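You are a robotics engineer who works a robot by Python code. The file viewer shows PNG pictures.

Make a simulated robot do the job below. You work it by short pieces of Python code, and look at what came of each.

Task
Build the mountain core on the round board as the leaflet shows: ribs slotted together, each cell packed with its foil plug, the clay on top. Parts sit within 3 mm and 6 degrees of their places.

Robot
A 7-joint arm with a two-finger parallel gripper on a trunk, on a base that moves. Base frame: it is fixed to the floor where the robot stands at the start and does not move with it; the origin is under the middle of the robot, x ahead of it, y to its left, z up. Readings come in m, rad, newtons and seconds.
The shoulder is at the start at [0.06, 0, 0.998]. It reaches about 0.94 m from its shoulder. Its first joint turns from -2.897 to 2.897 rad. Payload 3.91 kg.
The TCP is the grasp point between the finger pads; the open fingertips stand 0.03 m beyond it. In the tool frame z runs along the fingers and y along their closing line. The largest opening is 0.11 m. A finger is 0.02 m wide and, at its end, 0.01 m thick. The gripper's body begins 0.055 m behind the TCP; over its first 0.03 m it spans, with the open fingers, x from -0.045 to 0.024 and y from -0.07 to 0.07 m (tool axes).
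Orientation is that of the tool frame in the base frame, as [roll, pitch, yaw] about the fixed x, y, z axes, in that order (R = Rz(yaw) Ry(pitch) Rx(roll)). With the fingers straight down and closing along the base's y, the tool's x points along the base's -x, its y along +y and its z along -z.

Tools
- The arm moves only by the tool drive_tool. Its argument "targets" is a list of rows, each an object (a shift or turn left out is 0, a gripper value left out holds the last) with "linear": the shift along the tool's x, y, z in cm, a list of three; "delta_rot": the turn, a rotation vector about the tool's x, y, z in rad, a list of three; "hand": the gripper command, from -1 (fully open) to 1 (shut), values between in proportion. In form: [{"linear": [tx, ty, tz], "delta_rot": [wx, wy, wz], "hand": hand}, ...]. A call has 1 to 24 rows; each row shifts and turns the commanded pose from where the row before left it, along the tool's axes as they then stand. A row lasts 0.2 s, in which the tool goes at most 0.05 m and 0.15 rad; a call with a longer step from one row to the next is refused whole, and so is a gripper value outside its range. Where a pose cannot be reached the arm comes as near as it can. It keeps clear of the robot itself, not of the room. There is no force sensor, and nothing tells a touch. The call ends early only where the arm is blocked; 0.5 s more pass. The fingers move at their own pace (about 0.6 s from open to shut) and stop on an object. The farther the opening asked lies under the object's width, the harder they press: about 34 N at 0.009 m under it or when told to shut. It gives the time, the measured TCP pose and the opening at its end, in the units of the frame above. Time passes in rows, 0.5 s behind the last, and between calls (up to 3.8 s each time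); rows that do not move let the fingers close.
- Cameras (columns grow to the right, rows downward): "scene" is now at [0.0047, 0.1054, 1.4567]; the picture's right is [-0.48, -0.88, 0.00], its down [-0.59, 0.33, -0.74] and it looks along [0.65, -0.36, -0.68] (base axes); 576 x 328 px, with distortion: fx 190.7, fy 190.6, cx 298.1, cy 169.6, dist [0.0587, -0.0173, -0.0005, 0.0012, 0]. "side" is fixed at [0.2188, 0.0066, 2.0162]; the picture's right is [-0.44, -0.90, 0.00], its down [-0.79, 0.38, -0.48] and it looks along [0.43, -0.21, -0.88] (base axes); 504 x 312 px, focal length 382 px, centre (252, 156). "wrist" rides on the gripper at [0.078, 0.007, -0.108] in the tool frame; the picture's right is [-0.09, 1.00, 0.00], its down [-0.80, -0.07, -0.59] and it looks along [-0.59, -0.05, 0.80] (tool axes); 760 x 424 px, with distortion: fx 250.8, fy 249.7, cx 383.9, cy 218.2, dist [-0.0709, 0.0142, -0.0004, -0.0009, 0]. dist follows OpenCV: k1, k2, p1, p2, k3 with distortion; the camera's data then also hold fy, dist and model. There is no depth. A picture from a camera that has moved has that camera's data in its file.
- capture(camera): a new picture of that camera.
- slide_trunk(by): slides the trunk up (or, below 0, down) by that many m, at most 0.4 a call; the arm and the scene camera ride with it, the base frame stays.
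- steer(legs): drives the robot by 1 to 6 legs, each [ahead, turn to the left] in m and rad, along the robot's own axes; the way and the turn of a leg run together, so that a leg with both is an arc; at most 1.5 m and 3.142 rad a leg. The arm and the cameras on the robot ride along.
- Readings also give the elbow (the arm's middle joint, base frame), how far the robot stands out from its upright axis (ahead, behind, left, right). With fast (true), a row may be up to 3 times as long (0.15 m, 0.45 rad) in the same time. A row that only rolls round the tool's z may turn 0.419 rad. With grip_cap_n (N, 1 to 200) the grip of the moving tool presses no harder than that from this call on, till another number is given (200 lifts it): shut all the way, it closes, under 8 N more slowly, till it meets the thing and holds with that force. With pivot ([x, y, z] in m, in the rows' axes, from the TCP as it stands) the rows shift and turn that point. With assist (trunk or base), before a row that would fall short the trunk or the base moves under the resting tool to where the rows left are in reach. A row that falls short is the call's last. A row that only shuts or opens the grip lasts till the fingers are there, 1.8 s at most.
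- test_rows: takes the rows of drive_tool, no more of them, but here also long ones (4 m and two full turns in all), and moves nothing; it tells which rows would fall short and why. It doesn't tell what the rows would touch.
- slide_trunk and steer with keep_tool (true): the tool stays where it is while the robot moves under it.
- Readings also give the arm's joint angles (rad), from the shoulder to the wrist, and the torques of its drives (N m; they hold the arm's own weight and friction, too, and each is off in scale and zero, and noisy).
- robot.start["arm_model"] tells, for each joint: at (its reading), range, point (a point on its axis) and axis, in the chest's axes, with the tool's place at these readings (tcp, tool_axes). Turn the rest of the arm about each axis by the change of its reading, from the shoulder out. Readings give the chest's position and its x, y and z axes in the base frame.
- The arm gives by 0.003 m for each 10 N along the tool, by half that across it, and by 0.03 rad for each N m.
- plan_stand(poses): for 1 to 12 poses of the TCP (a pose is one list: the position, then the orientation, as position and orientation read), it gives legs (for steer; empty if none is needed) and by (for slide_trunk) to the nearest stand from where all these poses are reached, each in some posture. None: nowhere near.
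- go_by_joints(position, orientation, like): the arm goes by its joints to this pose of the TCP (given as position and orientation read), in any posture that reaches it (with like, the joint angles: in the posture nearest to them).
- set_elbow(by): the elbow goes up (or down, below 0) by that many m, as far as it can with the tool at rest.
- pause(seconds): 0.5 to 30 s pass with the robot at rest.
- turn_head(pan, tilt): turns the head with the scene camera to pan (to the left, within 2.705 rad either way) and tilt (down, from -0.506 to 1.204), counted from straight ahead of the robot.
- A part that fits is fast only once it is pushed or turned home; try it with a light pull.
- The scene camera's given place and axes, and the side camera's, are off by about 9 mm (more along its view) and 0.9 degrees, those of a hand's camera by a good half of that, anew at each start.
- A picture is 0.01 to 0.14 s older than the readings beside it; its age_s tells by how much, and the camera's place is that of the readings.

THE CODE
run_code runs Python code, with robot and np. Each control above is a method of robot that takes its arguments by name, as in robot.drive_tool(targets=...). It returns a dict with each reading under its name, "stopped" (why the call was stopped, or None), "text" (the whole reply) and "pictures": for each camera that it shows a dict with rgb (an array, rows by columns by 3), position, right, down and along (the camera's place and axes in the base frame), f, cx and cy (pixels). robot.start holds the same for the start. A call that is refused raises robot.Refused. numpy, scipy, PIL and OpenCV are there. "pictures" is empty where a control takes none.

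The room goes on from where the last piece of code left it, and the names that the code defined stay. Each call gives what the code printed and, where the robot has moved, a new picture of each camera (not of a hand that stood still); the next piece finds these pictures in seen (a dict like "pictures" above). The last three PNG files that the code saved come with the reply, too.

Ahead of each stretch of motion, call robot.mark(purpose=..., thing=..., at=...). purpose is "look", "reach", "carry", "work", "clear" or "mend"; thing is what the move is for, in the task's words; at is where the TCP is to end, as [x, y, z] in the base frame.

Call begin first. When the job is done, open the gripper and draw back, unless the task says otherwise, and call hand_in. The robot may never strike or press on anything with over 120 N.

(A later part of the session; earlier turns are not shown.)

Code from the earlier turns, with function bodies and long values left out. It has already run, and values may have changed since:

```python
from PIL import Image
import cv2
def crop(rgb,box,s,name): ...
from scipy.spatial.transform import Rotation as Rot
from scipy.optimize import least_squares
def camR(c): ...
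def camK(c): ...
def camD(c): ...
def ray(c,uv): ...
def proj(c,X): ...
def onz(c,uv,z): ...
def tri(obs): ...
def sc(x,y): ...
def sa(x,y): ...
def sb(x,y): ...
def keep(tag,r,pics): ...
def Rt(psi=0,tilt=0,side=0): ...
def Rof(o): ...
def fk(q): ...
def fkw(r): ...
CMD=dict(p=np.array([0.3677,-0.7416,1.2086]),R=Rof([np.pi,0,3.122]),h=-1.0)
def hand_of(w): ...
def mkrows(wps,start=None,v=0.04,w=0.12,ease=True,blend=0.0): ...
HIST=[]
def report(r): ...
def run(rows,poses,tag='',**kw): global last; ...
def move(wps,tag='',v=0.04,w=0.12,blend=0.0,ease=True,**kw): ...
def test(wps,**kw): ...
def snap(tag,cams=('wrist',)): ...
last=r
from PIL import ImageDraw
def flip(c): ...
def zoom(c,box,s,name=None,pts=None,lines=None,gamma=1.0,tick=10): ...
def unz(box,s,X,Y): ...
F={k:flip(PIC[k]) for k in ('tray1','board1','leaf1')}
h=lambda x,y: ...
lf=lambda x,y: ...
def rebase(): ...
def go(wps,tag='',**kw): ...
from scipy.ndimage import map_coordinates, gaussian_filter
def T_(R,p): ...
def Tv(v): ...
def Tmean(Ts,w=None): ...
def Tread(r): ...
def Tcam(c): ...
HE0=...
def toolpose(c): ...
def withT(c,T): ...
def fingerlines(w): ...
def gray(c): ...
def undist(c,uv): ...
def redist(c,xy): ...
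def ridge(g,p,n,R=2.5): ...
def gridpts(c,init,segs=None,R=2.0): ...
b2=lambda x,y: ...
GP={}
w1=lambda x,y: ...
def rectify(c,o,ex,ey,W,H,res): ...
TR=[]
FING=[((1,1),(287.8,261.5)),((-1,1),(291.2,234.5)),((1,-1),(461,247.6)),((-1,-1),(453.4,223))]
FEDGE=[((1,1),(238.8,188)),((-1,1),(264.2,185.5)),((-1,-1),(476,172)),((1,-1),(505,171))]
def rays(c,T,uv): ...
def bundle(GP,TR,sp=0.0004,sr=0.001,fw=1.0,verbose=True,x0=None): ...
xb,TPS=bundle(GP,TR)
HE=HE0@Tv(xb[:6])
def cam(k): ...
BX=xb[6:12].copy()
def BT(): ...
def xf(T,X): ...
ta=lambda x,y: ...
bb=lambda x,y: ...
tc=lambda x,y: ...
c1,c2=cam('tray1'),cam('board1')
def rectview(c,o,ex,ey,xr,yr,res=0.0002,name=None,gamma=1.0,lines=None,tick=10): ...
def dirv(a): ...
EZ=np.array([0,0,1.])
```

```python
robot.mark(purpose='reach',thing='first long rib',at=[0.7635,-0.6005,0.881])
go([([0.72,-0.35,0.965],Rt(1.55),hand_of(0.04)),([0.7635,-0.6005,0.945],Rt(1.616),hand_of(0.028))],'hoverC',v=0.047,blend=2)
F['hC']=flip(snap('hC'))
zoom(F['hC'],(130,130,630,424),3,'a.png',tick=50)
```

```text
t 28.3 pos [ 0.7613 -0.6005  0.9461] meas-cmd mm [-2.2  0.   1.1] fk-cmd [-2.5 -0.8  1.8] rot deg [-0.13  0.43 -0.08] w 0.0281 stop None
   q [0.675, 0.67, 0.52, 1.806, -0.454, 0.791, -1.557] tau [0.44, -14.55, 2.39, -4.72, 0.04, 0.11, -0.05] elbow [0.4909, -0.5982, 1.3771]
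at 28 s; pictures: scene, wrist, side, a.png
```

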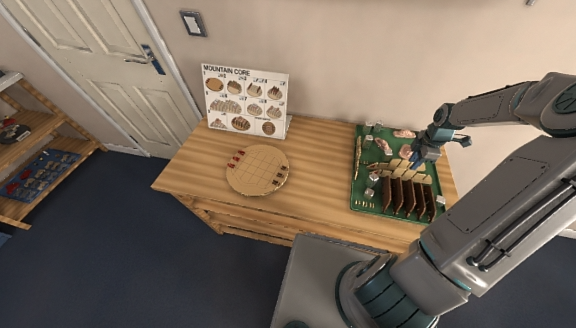

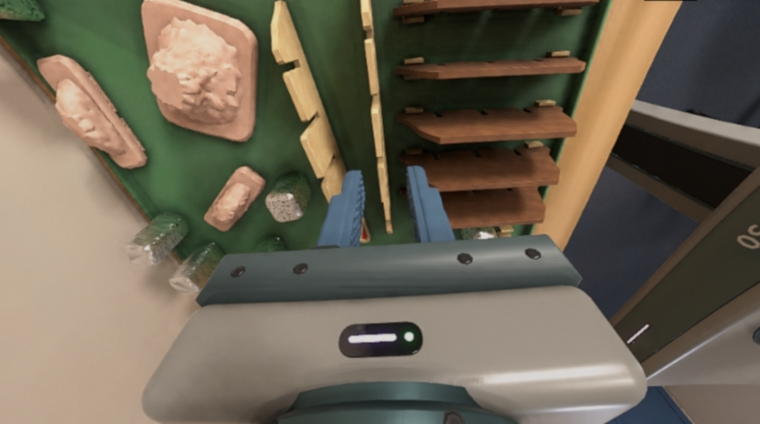

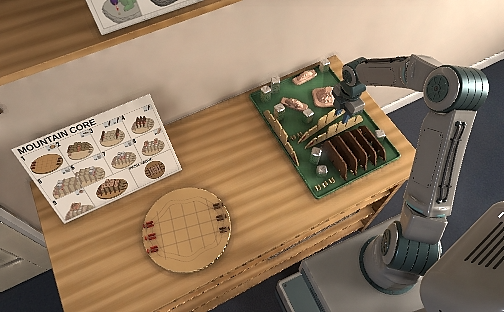

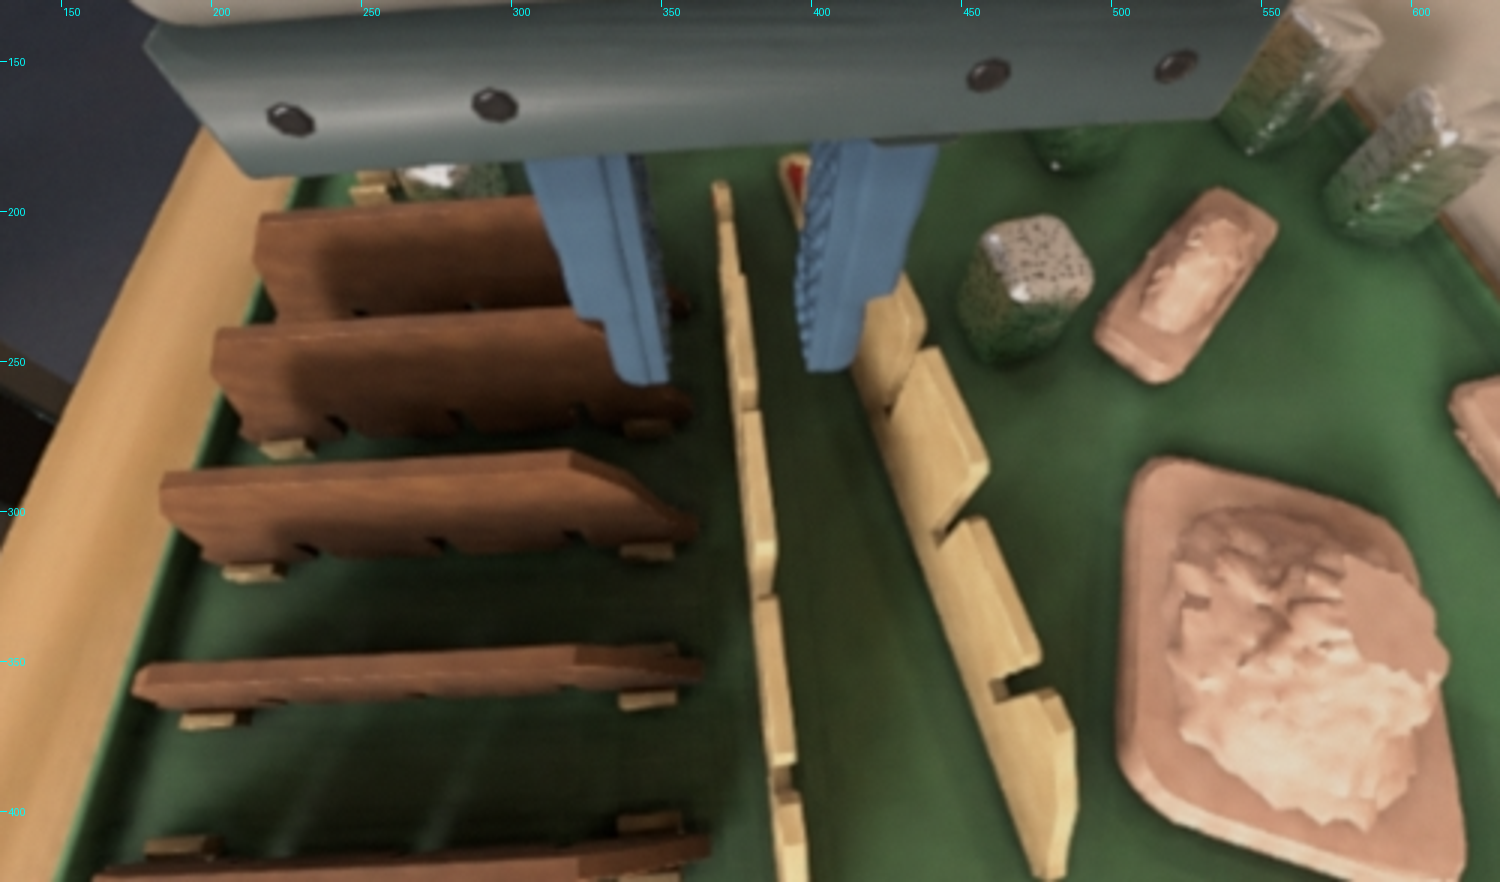

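```python
def prism(prof,t):
    """profile (u,z) extruded along x by +-t/2; part frame: x thickness, y along, z up"""
    prof=np.array(prof,float);n=len(prof)
    V=np.r_[np.c_[np.full(n,-t/2),prof],np.c_[np.full(n,t/2),prof]]
    E=[(i,(i+1)%n) for i in range(n)]+[(n+i,n+(i+1)%n) for i in range(n)]+[(i,n+i) for i in range(n)]
    Fa=[list(range(n)),list(range(n,2*n))]+[[i,(i+1)%n,n+(i+1)%n,n+i] for i in range(n)]
    return V,E,Fa
def longrib(s):
    p,t,h1,h2,h3,L,sw,zs,ch=s
    pr=[(-L,0),(-L,0.010),(-0.118,0.031),(-0.110,0.044),(-0.096,h3)]
    for i,(ha,hb) in zip((-2,-1,0,1,2),((h3,h3),(h3,h2),(h2,h2),(h2,h1),(h1,h1))):
        u=i*p;pr+=[(u-sw/2-ch,ha),(u-sw/2,ha-ch),(u-sw/2,zs),(u+sw/2,zs),(u+sw/2,hb-ch),(u+sw/2+ch,hb)]
    pr+=[(0.0945,h1),(0.112,0.029),(L,0.010),(L,0)]
    return prism(pr,t)
def gripmask(w):
    m=np.zeros((424,760),np.uint8)
    cv2.fillPoly(m,[np.array([(110,0),(620,0),(622,50),(570,125),(560,168),(538,174),(212,193),(178,172),(175,135),(108,45)])],1)
    ct=withT(F['board2'],HE)
    for s in(1,-1):
        for z0,z1,th in((-0.055,0.018,0.019),(0,0.031,0.011)):
            q=proj(ct,[[x,s*(w/2+y),z] for x in(-.0105,.0105) for y in(-0.0003,th) for z in(z0,z1)])
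            cv2.fillConvexPoly(m,cv2.convexHull(np.round(q).astype(np.int32)),1)
    return m
def silmask(c,V,Fa,S=4):
    m=np.zeros((c['rgb'].shape[0]*S,c['rgb'].shape[1]*S),np.uint8)
    for f in Fa:
        P_=V[f];Q=np.concatenate([np.linspace(P_[i],P_[(i+1)%len(f)],5)[:-1] for i in range(len(f))])
        q=(proj(c,Q)+.5)*S-.5
        cv2.fillPoly(m,[np.round(np.clip(q,-3e4,3e4)*8).astype(np.int32)],1,shift=3)
    return m
def feat(c,kind):
    a=c['rgb'].astype(float)
    if kind=='R': return a[...,0]
    if kind=='RG': return a[...,0]-0.8*a[...,1]
    if kind=='-L': return -a.mean(2)
    if kind=='L': return a.mean(2)
    if kind=='-G': return -a[...,1]
def edgeobs(c,model,T,kind='R',R=2.5,thr=8,excl=None,step=2.5,sign=1,sel=None):
    V,E,Fa=model;Vw=xf(T,V);S=4;m=silmask(c,Vw,Fa,S);g=gaussian_filter(feat(c,kind),0.5);H,W=g.shape
    ex=cv2.dilate(gripmask(c['last']['width']) if 'last' in c and 'width' in c['last'] else np.zeros((H,W),np.uint8),np.ones((5,5),np.uint8))
    if excl is not None: ex=ex|excl
    M=lambda p:m[int(round((p[1]+.5)*S-.5)),int(round((p[0]+.5)*S-.5))]
    out=[]
    for (i,j) in E:
        a,b=proj(c,Vw[[i,j]]);Lp=np.linalg.norm(b-a)
        if Lp<3 or Lp>1500: continue
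        for t in np.arange(1.5,Lp-1.4,step)/Lp:
            if sel is not None and not sel(V[i]*(1-t)+V[j]*t): continue
            X=Vw[i]*(1-t)+Vw[j]*t;p,q=proj(c,[X,X+(Vw[j]-Vw[i])*1e-3]);d=(q-p)/np.linalg.norm(q-p);n=np.array([-d[1],d[0]])
            if not(5<p[0]<W-6 and 5<p[1]<H-6) or ex[int(p[1]),int(p[0])]: continue
            i1,i2=M(p+.6*n),M(p-.6*n)
            if i1==i2: continue
            if i1: n=-n
            if M(p+2*n): continue
            s=np.arange(-R-.5,R+.51,0.1)
            pr=np.mean([map_coordinates(g,[p[1]+s*n[1]+e*d[1],p[0]+s*n[0]+e*d[0]],order=1) for e in(-1,0,1)],0)
            gr=(pr[:-10]-pr[10:]);gr=abs(gr) if sign==0 else gr*sign;k=np.argmax(gr)
            if gr[k]<thr or k==0 or k==len(gr)-1: continue
            lo=max(k-8,0);hi=min(k+9,len(gr));wg=np.clip(gr[lo:hi]-0.6*gr[k],0,None)
            out.append((i,j,t,p+n*(wg@s[5:-5][lo:hi])/wg.sum(),n))
    return out
def edgeres(c,model,T,ob):
    if not ob: return np.zeros(0)
    V=xf(T,model[0]);i,j,t,p,n=[np.array(a) for a in zip(*ob)]
    return ((proj(c,V[i]*(1-t[:,None])+V[j]*t[:,None])-p)*n).sum(1)
def wire(c,model,T):
    V=xf(T,model[0]);return [proj(c,np.linspace(V[i],V[j],6)) for i,j in model[1]]
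def Tp(x,y,z,a): return T_(Rot.from_euler('z',a).as_matrix(),[x,y,z])
LS=np.array([0.0415,0.004,0.046,0.076,0.059,0.128,0.005,0.022,0.002])
x=np.r_[LS,0.805,0.8335,-0.4115,np.pi/2+0.025,0.8135,-0.5855,0.19,0.7635,-0.6005,0.045,0.0]
views={'A':['tray1','board1'],'B':['tray1','hC','board1'],'C':['tray1','hC','board1']}
CC={k:cam(k) for k in('tray1','board1','hC')}
Tof=lambda x,n:Tp(*x[10+3*'ABC'.index(n):12+3*'ABC'.index(n)],x[9],x[12+3*'ABC'.index(n)])
x0=x.copy()
for it in range(4):
    OB={(n,k):edgeobs(CC[k],longrib(x[:9]),Tof(x,n),R=3 if it<2 else 1.5) for n in views for k in views[n]}
    f=lambda x:np.concatenate([(edgeres(CC[k],longrib(x[:9]),Tof(x,n),ob)+x[19])/0.5 for (n,k),ob in OB.items()]+[(x[:9]-x0[:9])/0.002,[x[19]/0.2]])
    s=least_squares(f,x,x_scale=0.001,loss='cauchy');x=s.x
print(x,[(k,len(v)) for k,v in OB.items()],np.median(abs(s.fun)))
xl=x
zoom(CC['hC'],(330,170,510,424),5,'a.png',lines=wire(CC['hC'],longrib(x[:9]),Tof(x,'B'))+wire(CC['hC'],longrib(x[:9]),Tof(x,'C')))
zoom(CC['tray1'],(245,215,470,335),7,'b.png',lines=sum([wire(CC['tray1'],longrib(x[:9]),Tof(x,n)) for n in 'ABC'],[]))
zoom(CC['board1'],(580,110,760,270),7,'c.png',lines=sum([wire(CC['board1'],longrib(x[:9]),Tof(x,n)) for n in 'ABC'],[]))
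```

```text
[ 0.0418  0.0055  0.0444  0.0751  0.057   0.1278  0.0054  0.0201  0.0026  0.806   0.8356 -0.4123  1.5846  0.8128 -0.5844  0.1975  0.7644 -0.5998
  0.0476 -0.0899] [(('A', 'tray1'), 47), (('A', 'board1'), 125), (('B', 'tray1'), 131), (('B', 'hC'), 150), (('B', 'board1'), 57), (('C', 'tray1'), 134), (('C', 'hC'), 192), (('C', 'board1'), 38)] 0.4125356409524207
at 28 s; pictures: a.png, b.png, c.png
```

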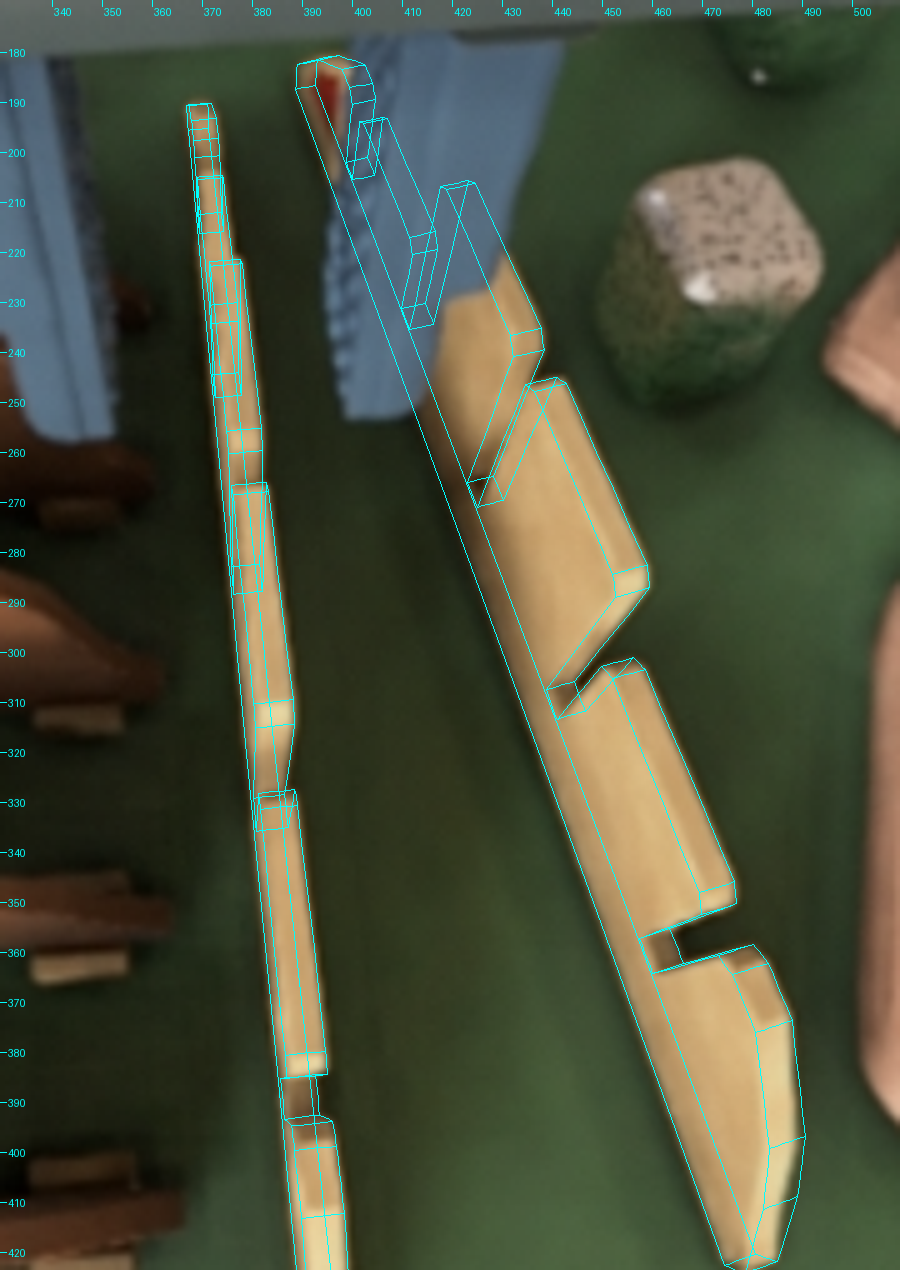

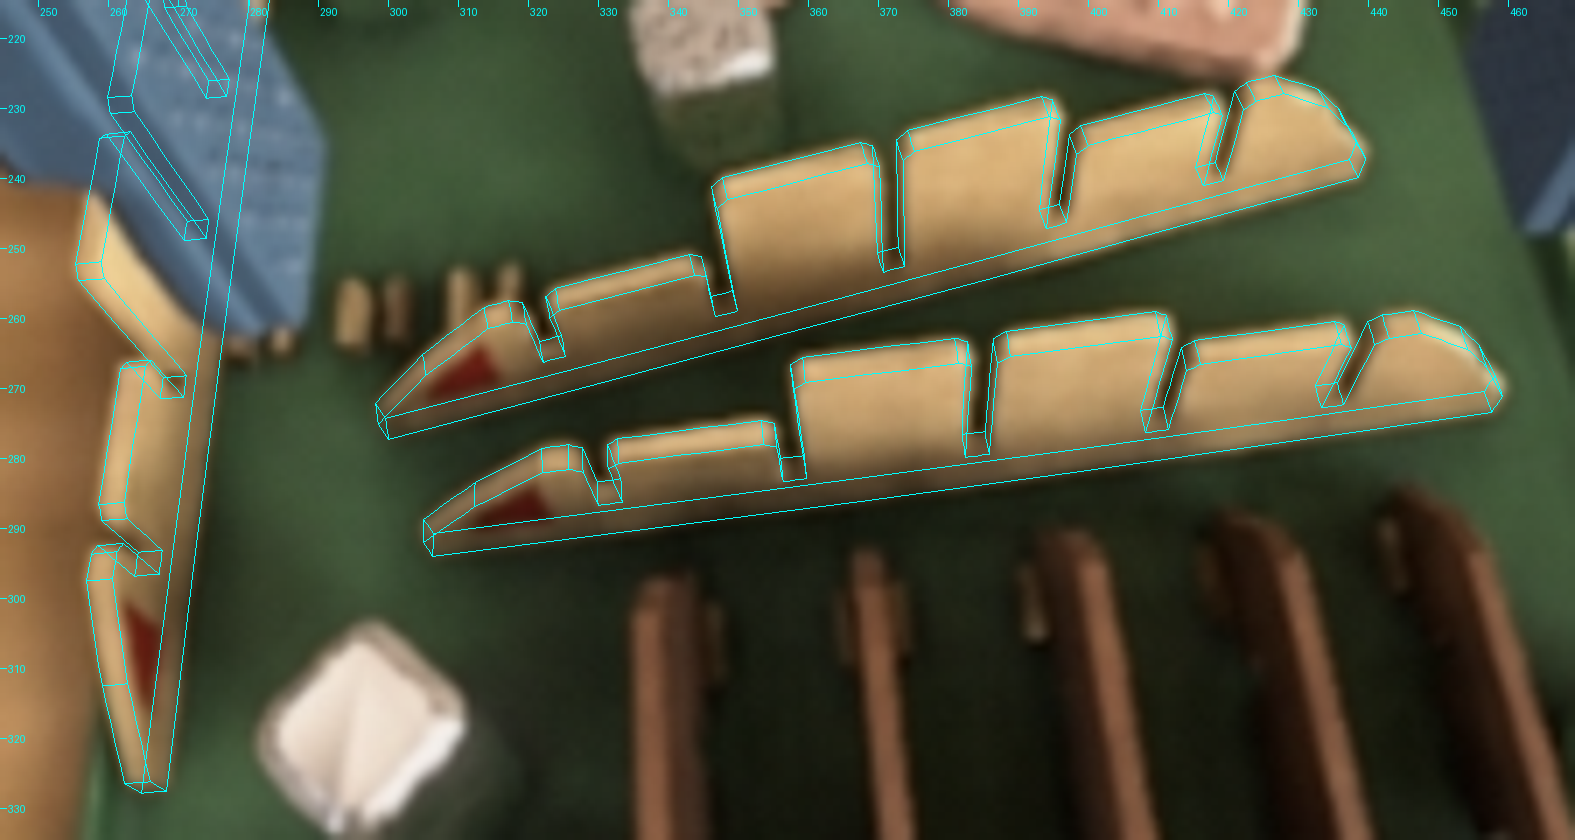

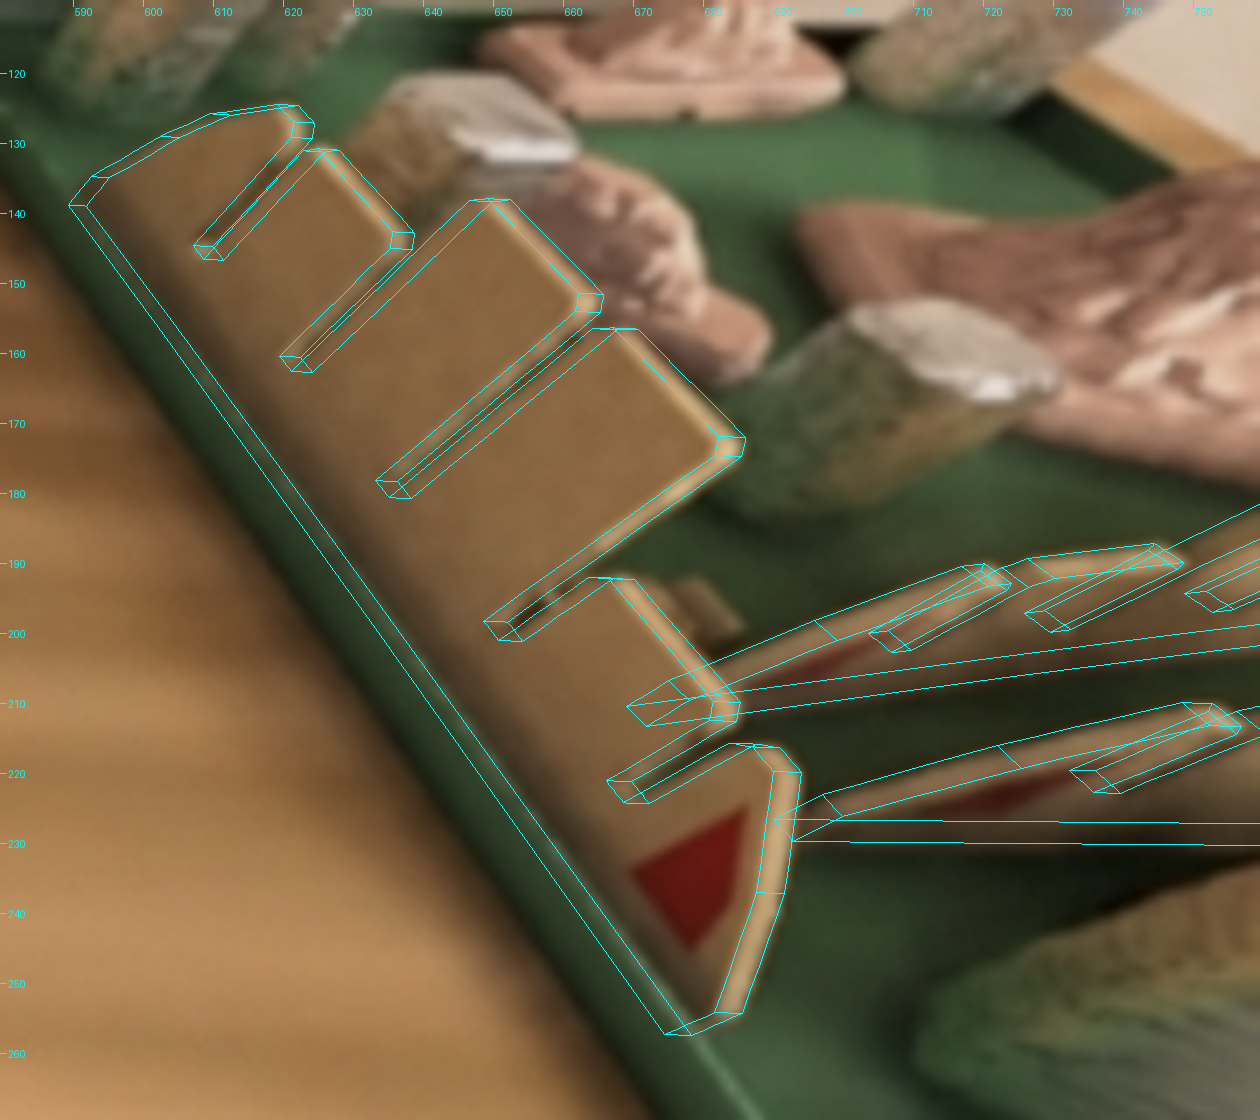

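```python
LS=xl[:9].copy();ZT=xl[9];LR=longrib(LS)
RIB={n:Tof(xl,n) for n in 'ABC'}
go([([0.7644,-0.5998,0.881],Rt(np.pi/2+0.0476),hand_of(0.022))],'downC',v=0.02)
F['dC']=flip(snap('dC'));c=cam('dC')
zoom(c,(300,165,470,424),4,'a.png',lines=wire(c,LR,RIB['C']))
print(np.linalg.inv(toolpose(F['dC']))@RIB['C'])
```

```text
t 29.8 pos [ 0.7652 -0.6002  0.8798] meas-cmd mm [ 0.8 -0.4 -1.2] fk-cmd [ 0.2 -0.2 -0.4] rot deg [ 0.07 -0.2  -0.22] w 0.0224 stop None
   q [0.62, 0.789, 0.449, 1.81, -0.524, 0.66, -1.501] tau [-0.08, -15.03, 2.39, -4.01, -0.06, 0.0, 0.04] elbow [0.5212, -0.6069, 1.3404]
[[-0.0044 -1.     -0.0002 -0.0002]
 [-1.      0.0044 -0.004   0.0012]
 [ 0.004   0.0002 -1.      0.0743]
 [ 0.      0.      0.      1.    ]]
at 30 s; pictures: scene, wrist, side, a.png
```

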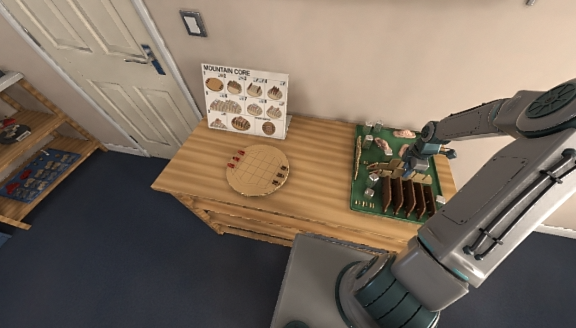

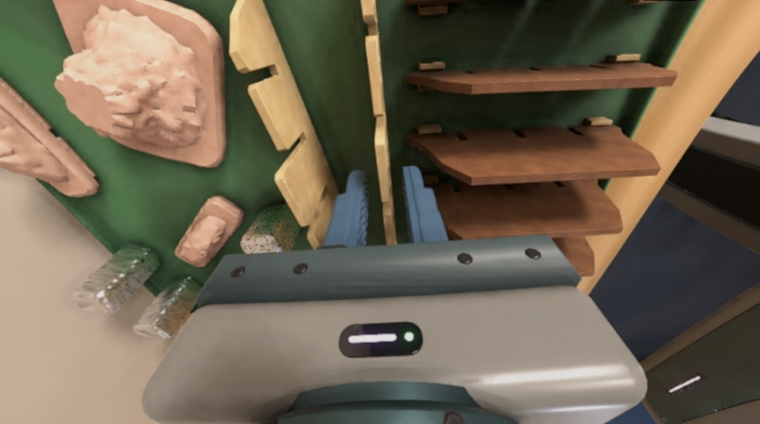

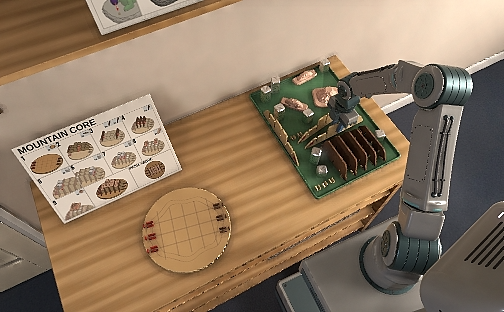

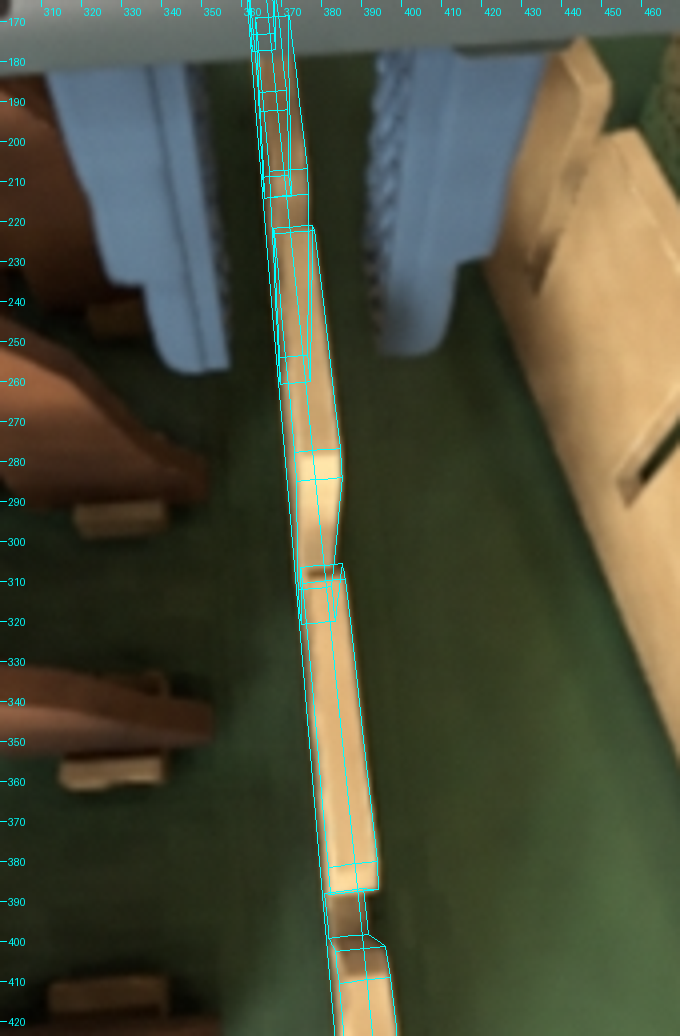

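```python
def grip(h,tag='',n=1,**kw):
    global last
    rebase()
    r=robot.drive_tool(targets=[dict(hand=h)]*n,**kw);CMD['h']=h;last=r
    HIST.append(dict(tag=tag,r={k:v for k,v in r.items() if k!='pictures'},cmd=dict(CMD)));report(r);return r
def fitpose(cs,model,T,sig,kind='R',its=(3,2,1.5),thr=8,sign=1,sel=None,excl=None,bias=0.0,verbose=True):
    """cs: cameras in the frame of T. sig: prior sd of the 6 dof (part frame)"""
    sig=np.array(sig,float);x=np.zeros(6)
    for R in its:
        OB=[edgeobs(c,model,T@Tv(x),kind=kind,R=R,thr=thr,sign=sign,sel=sel,excl=excl) for c in cs]
        f=lambda x:np.concatenate([(edgeres(c,model,T@Tv(x),ob)+bias)/0.5 for c,ob in zip(cs,OB)]+[x/sig])
        s=least_squares(f,x,x_scale=np.minimum(sig,0.001),loss='soft_l1');x=s.x
    sd=np.sqrt(np.diag(np.linalg.inv(s.jac.T@s.jac)))
    if verbose: print('fit n',[len(o) for o in OB],'med',round(float(np.median(abs(s.fun)))*.5,2),'d mm',np.round(x[:3]*1e3,2),'deg',np.round(np.degrees(x[3:]),2),'sd',np.round(sd[:3]*1e3,2),np.round(np.degrees(sd[3:]),2))
    return T@Tv(x)
def hcam(k): return withT(F[k],HE)
grip(1.0,'closeC')
F['gC']=flip(snap('gC'))
G=np.linalg.inv(toolpose(F['gC']))@RIB['C']
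G=fitpose([hcam('gC')],LR,G,[.002,.002,.0005,.003,.005,.01]);print(G)
zoom(hcam('gC'),(300,165,470,424),4,'a.png',lines=wire(hcam('gC'),LR,G))
```

```text
t 30.4 pos [ 0.7656 -0.6003  0.8794] meas-cmd mm [ 0.7 -0.2 -0.7] fk-cmd [ 0.3 -0.1 -0.2] rot deg [0. 0. 0.] w 0.0044 stop None
   q [0.62, 0.791, 0.449, 1.808, -0.524, 0.66, -1.501] tau [0.42, -15.6, 2.79, -3.39, 0.07, -0.05, -0.01] elbow [0.5212, -0.6069, 1.3404]
fit n [122] med 0.16 d mm [ 1.72 -0.09  0.17] deg [-0.01 -0.61 -0.21] sd [0.08 0.21 0.52] [0.17 0.06 0.07]
[[-0.0007 -1.     -0.0005 -0.0003]
 [-1.      0.0007  0.0067 -0.    ]
 [-0.0067  0.0005 -1.      0.0737]
 [ 0.      0.      0.      1.    ]]
at 30 s; pictures: scene, wrist, side, a.png
```

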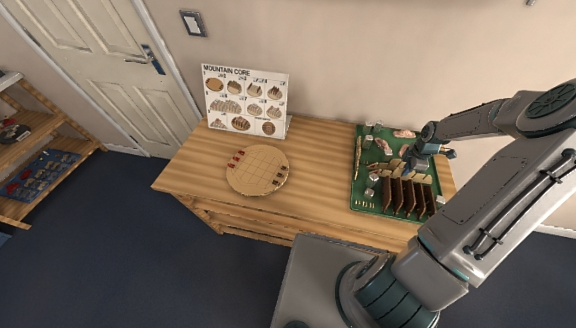

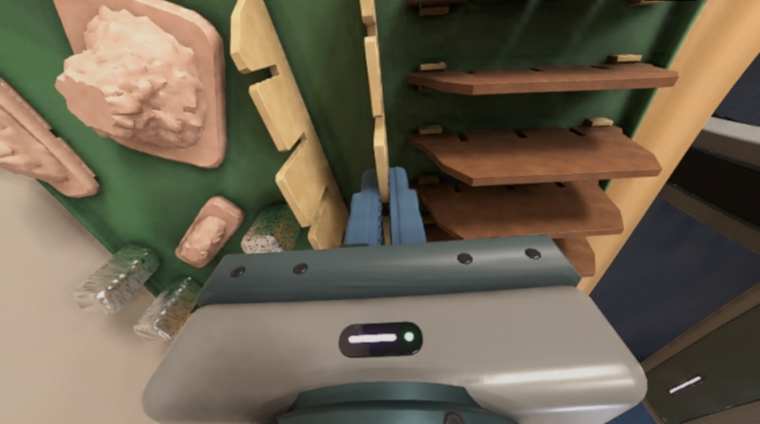

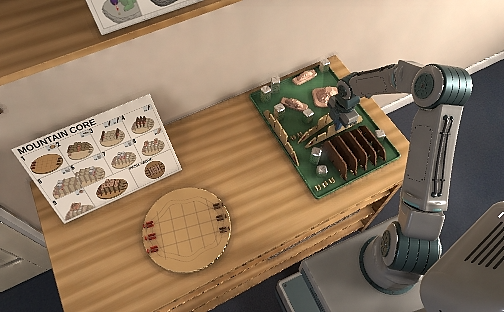

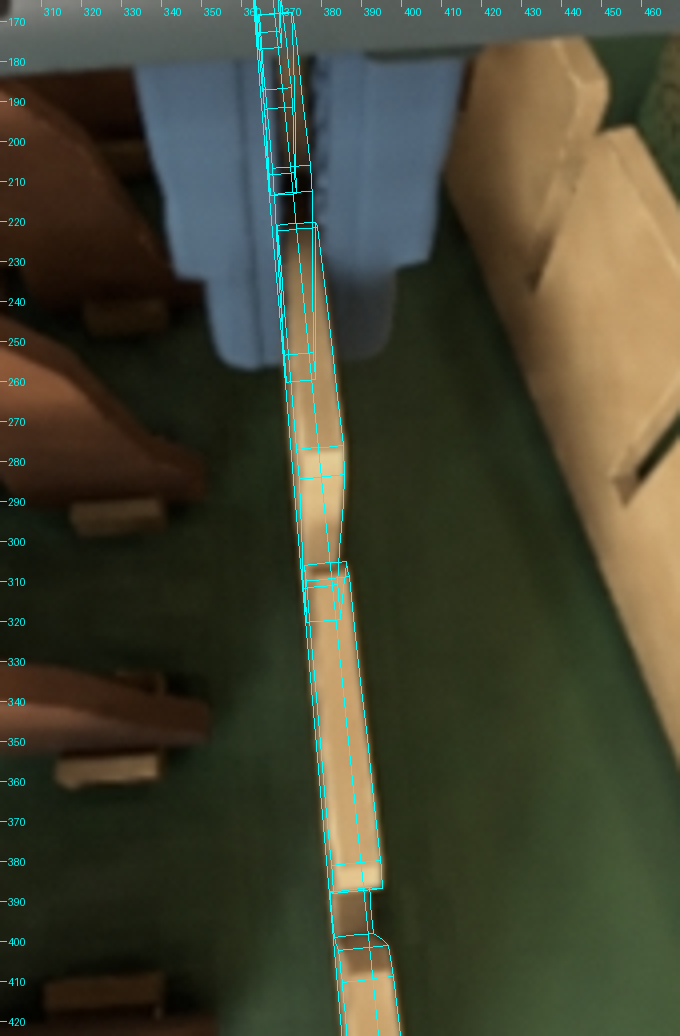

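```python
bt=BT();cb1,cb2=cam('board1'),cam('board2')
rectview(cb2,bt[:3,3],bt[:3,0],bt[:3,1],(-0.07,0.07),(-0.145,-0.07),res=0.0001,name='a.png',gamma=0.7)
rectview(cb1,bt[:3,3],bt[:3,0],bt[:3,1],(-0.07,0.07),(-0.145,-0.07),res=0.0001,name='b.png',gamma=0.7)
rectview(cb1,bt[:3,3],-bt[:3,1],bt[:3,0],(-0.15,0.15),(-0.15,0.15),res=0.00025,name='c.png',gamma=0.8)
```

```text
at 30 s; pictures: a.png, b.png, c.png
```

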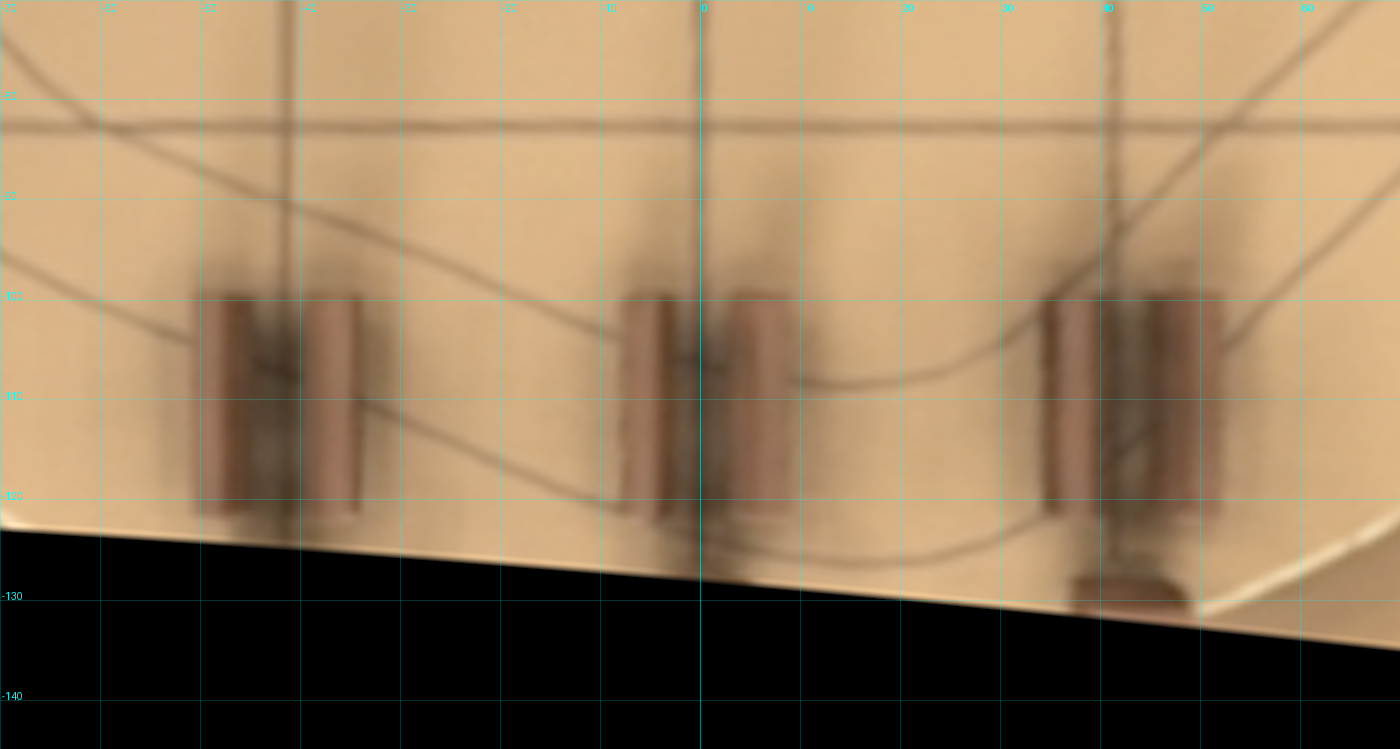

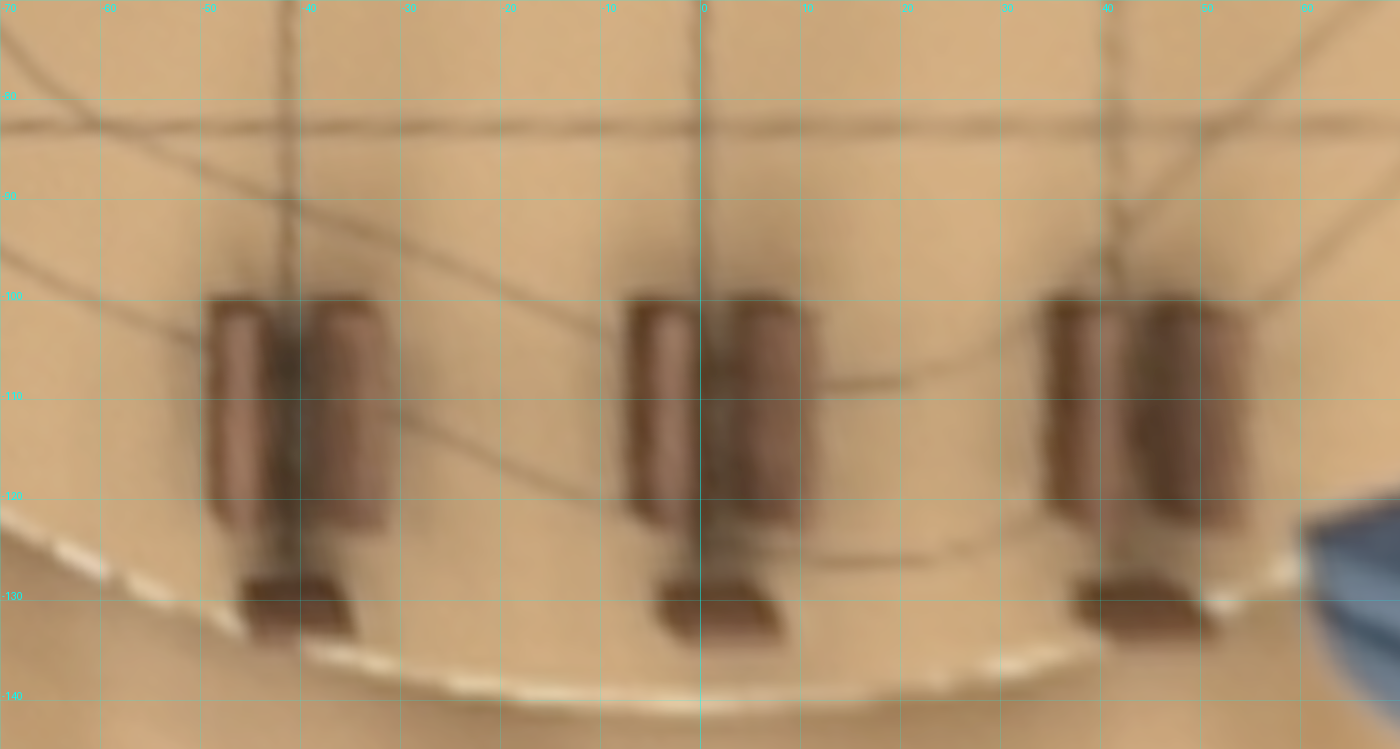

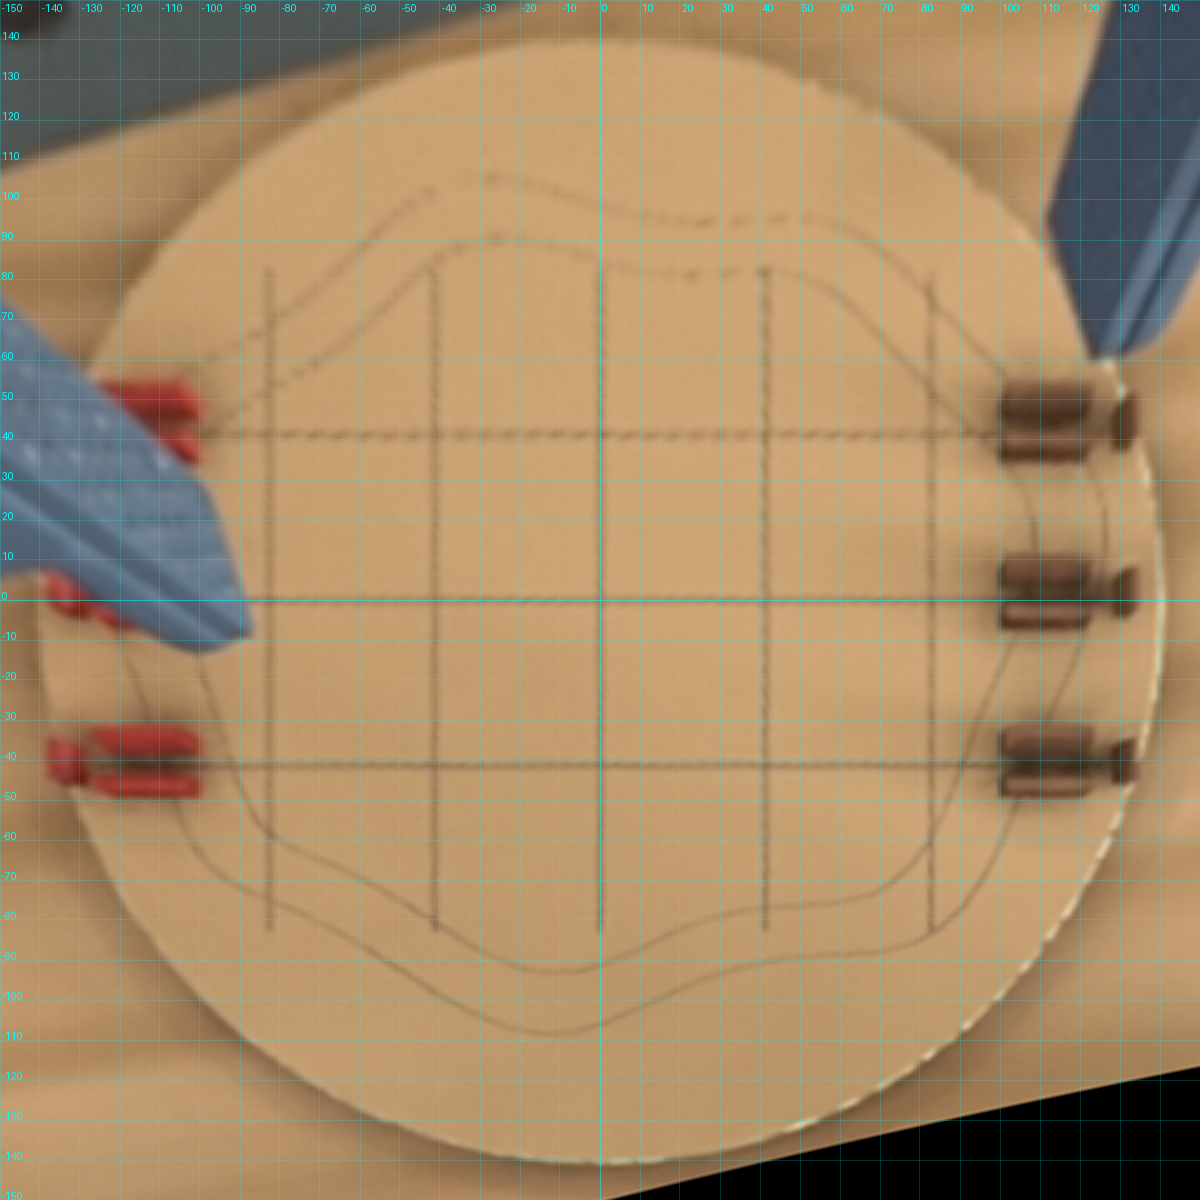

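```python
import inspect
def bundle(GP,TR,sp=0.0004,sr=0.001,fw=1.0,verbose=True,x0=None,pitch=(0.0418,0.00012),keysonly=None):
    keys=sorted(set(GP)|{k for t in TR for k,_ in t});TP={k:toolpose(F[k]) for k in keys}
    gx={k:(np.array([a for a,_,_ in v]),np.array([b for _,b,_ in v]),np.c_[undist(F[k],[p for _,_,p in v]),np.ones(len(v))]) for k,v in GP.items()}
    ia=np.array([[keys.index(k) for k,_ in t] for t in TR]);da=np.array([[np.r_[undist(F[k],[p])[0],1] for k,p in t] for t in TR])
    def res(x,parts=False):
        HE=HE0@Tv(x[:6]);bx,by,bz,yaw,pa,pb=x[6:12];fx,fz,fy=x[12:15]
        Tl=np.array([TP[k]@Tv(x[15+6*i:21+6*i])@HE for i,k in enumerate(keys)]);Tc=dict(zip(keys,Tl))
        Rb=Rot.from_euler('z',yaw).as_matrix();out={}
        for k,(ax,v,d) in gx.items():
            o=Tc[k][:3,3];D=d@Tc[k][:3,:3].T;lam=(bz-o[2])/D[:,2];X=(o+D*lam[:,None]-[bx,by,bz])@Rb
            out[k]=np.where(ax==0,X[:,0]-v*pa,X[:,1]-v*pb)/lam*250/0.3
        Rr=Tl[ia][...,:3,:3];oo=Tl[ia][...,:3,3];D=np.einsum('nkij,nkj->nki',Rr,da);D/=np.linalg.norm(D,axis=2,keepdims=True)
        M=np.eye(3)-D[...,:,None]*D[...,None,:];X=np.linalg.solve(M.sum(1),np.einsum('nkij,nkj->ni',M,oo)[...,None])[...,0]
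        Y=np.einsum('nkji,nkj->nki',Rr,X[:,None]-oo);out['tr']=((Y[...,:2]/Y[...,2:]-da[...,:2])*250/0.5).ravel()
        ct=withT(F['board2'],HE)
        out['fing']=np.concatenate([proj(ct,[s[0]*fx,s[1]*fy,fz])[0]-p for s,p in FING])/0.5*fw
        e=[]
        for s,p in FEDGE:
            q=proj(ct,[[s[0]*fx,s[1]*fy,z] for z in np.linspace(-0.03,0.01,21)]);i=np.argmin(abs(q[:-1,1]-p[1]));d=q[i+1]-q[i];d/=np.linalg.norm(d);e.append((d[0]*(p[1]-q[i,1])-d[1]*(p[0]-q[i,0]))/0.8*fw)
        out['edge']=np.array(e)
        out['prior']=np.r_[x[:3]/0.005,x[3:6]/0.007,(fx-0.0095)/0.001,(fz-0.03)/0.001,(fy-0.0552)/0.0005,(pa-pitch[0])/pitch[1],(pa-pb)/2e-5,(x[15:].reshape(-1,6)/np.r_[[sp]*3,[sr]*3]).ravel()]
        return out if parts else np.concatenate(list(out.values()))
    x=np.r_[xb[:15],np.zeros(6*len(keys))]
    s=least_squares(res,x,x_scale=0.001,loss='soft_l1',f_scale=2)
    sd=np.sqrt(np.diag(np.linalg.inv(s.jac.T@s.jac)));x=s.x
    if verbose:
        print('HE',x[:3]*1e3,np.degrees(x[3:6]),'sd',sd[:3]*1e3,np.degrees(sd[3:6]));print('board',x[6:12],'sd',sd[6:12]*1e3,'fing',x[12:15])
        for k,v in res(x,True).items(): print(' ',k,len(v),round(float(np.sqrt(np.mean(v**2))),2),end=';')
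        print()
        for i,k in enumerate(keys): print('  ',k,np.round(x[15+6*i:18+6*i]*1e3,2),np.round(np.degrees(x[18+6*i:21+6*i]),3))
    return x,{k:TP[k]@Tv(x[15+6*i:21+6*i]) for i,k in enumerate(keys)}
xb,TPS=bundle(GP,TR);HE=HE0@Tv(xb[:6]);BX=xb[6:12].copy();PT=BX[4]
G=fitpose([hcam('gC')],LR,G,[.002,.002,.0005,.003,.005,.01]);print(G)
def tool_for(Tpart,G): 
    T=Tpart@np.linalg.inv(G);return T[:3,3].copy(),T[:3,:3].copy()
def onboard(x,y,z=0,a=0): return BT()@Tp(x,y,z,a)
Gs=G.copy();Gs[:3,:3]=np.array([[0,-1,0],[-1,0,0],[0,0,-1.]])
pg,Rg=tool_for(onboard(PT,0,0),Gs);print(pg)
robot.mark(purpose='carry',thing='first long rib',at=[float(a) for a in pg])
p0=np.array(last['position'])
go([([p0[0],p0[1],0.985],None,None),([pg[0]+0.005,pg[1]-0.06,0.985],Rg,None),(pg+[0,0,0.02],Rg,None)],'carryC',v=[0.035,0.047,0.035],blend=0.9)
F['pC1']=flip(snap('pC1'))
```

```text
HE [ 1.1006 -3.2097 -7.6268] [ 0.4634 -0.2811  0.0253] sd [0.2166 0.538  0.5459] [0.0841 0.0591 0.0517]
board [ 0.666   0.0239  0.8154 -0.1695  0.0417  0.0417] sd [0.4531 0.4009 0.9688 1.3325 0.1166 0.1175] fing [0.0097 0.0302 0.0558]
  board2 108 0.39;  board1 108 0.26;  tr 504 0.18;  fing 8 0.46;  edge 4 0.33;  prior 47 0.54;
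   W1 [-0.07 -0.04  0.03] [ 0.009 -0.001  0.04 ]
   board1 [0.15 0.42 0.04] [-0.027 -0.005 -0.005]
   board2 [ 0.22 -0.4   0.14] [-0.002 -0.005 -0.003]
   leaf1 [-0.15  0.34 -0.32] [-0.024 -0.002 -0.021]
   leaf2 [ 0.08 -0.35  0.05] [0.02  0.001 0.022]
   tray1 [0.08 0.   0.02] [ 0.014  0.007 -0.022]
fit n [122] med 0.15 d mm [-0.   -0.18  0.2 ] deg [-0.01 -0.    0.01] sd [0.08 0.21 0.54] [0.17 0.06 0.07]
[[-0.0008 -1.     -0.0007 -0.0001]
 [-1.      0.0008  0.0067 -0.    ]
 [-0.0067  0.0007 -1.      0.0735]
 [ 0.      0.      0.      1.    ]]
[0.7071 0.0168 0.8889]
t 34.8 pos [0.7042 0.0181 0.9081] meas-cmd mm [-2.9  1.3 -0.8] fk-cmd [-3.8  0.7  0.2] rot deg [-0.09  0.17  0.19] w 0.0043 stop None
   q [-0.578, 0.988, 0.483, 1.279, -0.482, 0.991, -0.286] tau [0.67, -19.15, 2.98, -4.79, 0.08, -0.05, -0.01] elbow [0.5532, -0.2559, 1.2786]
at 35 s; pictures: scene, wrist, side
```

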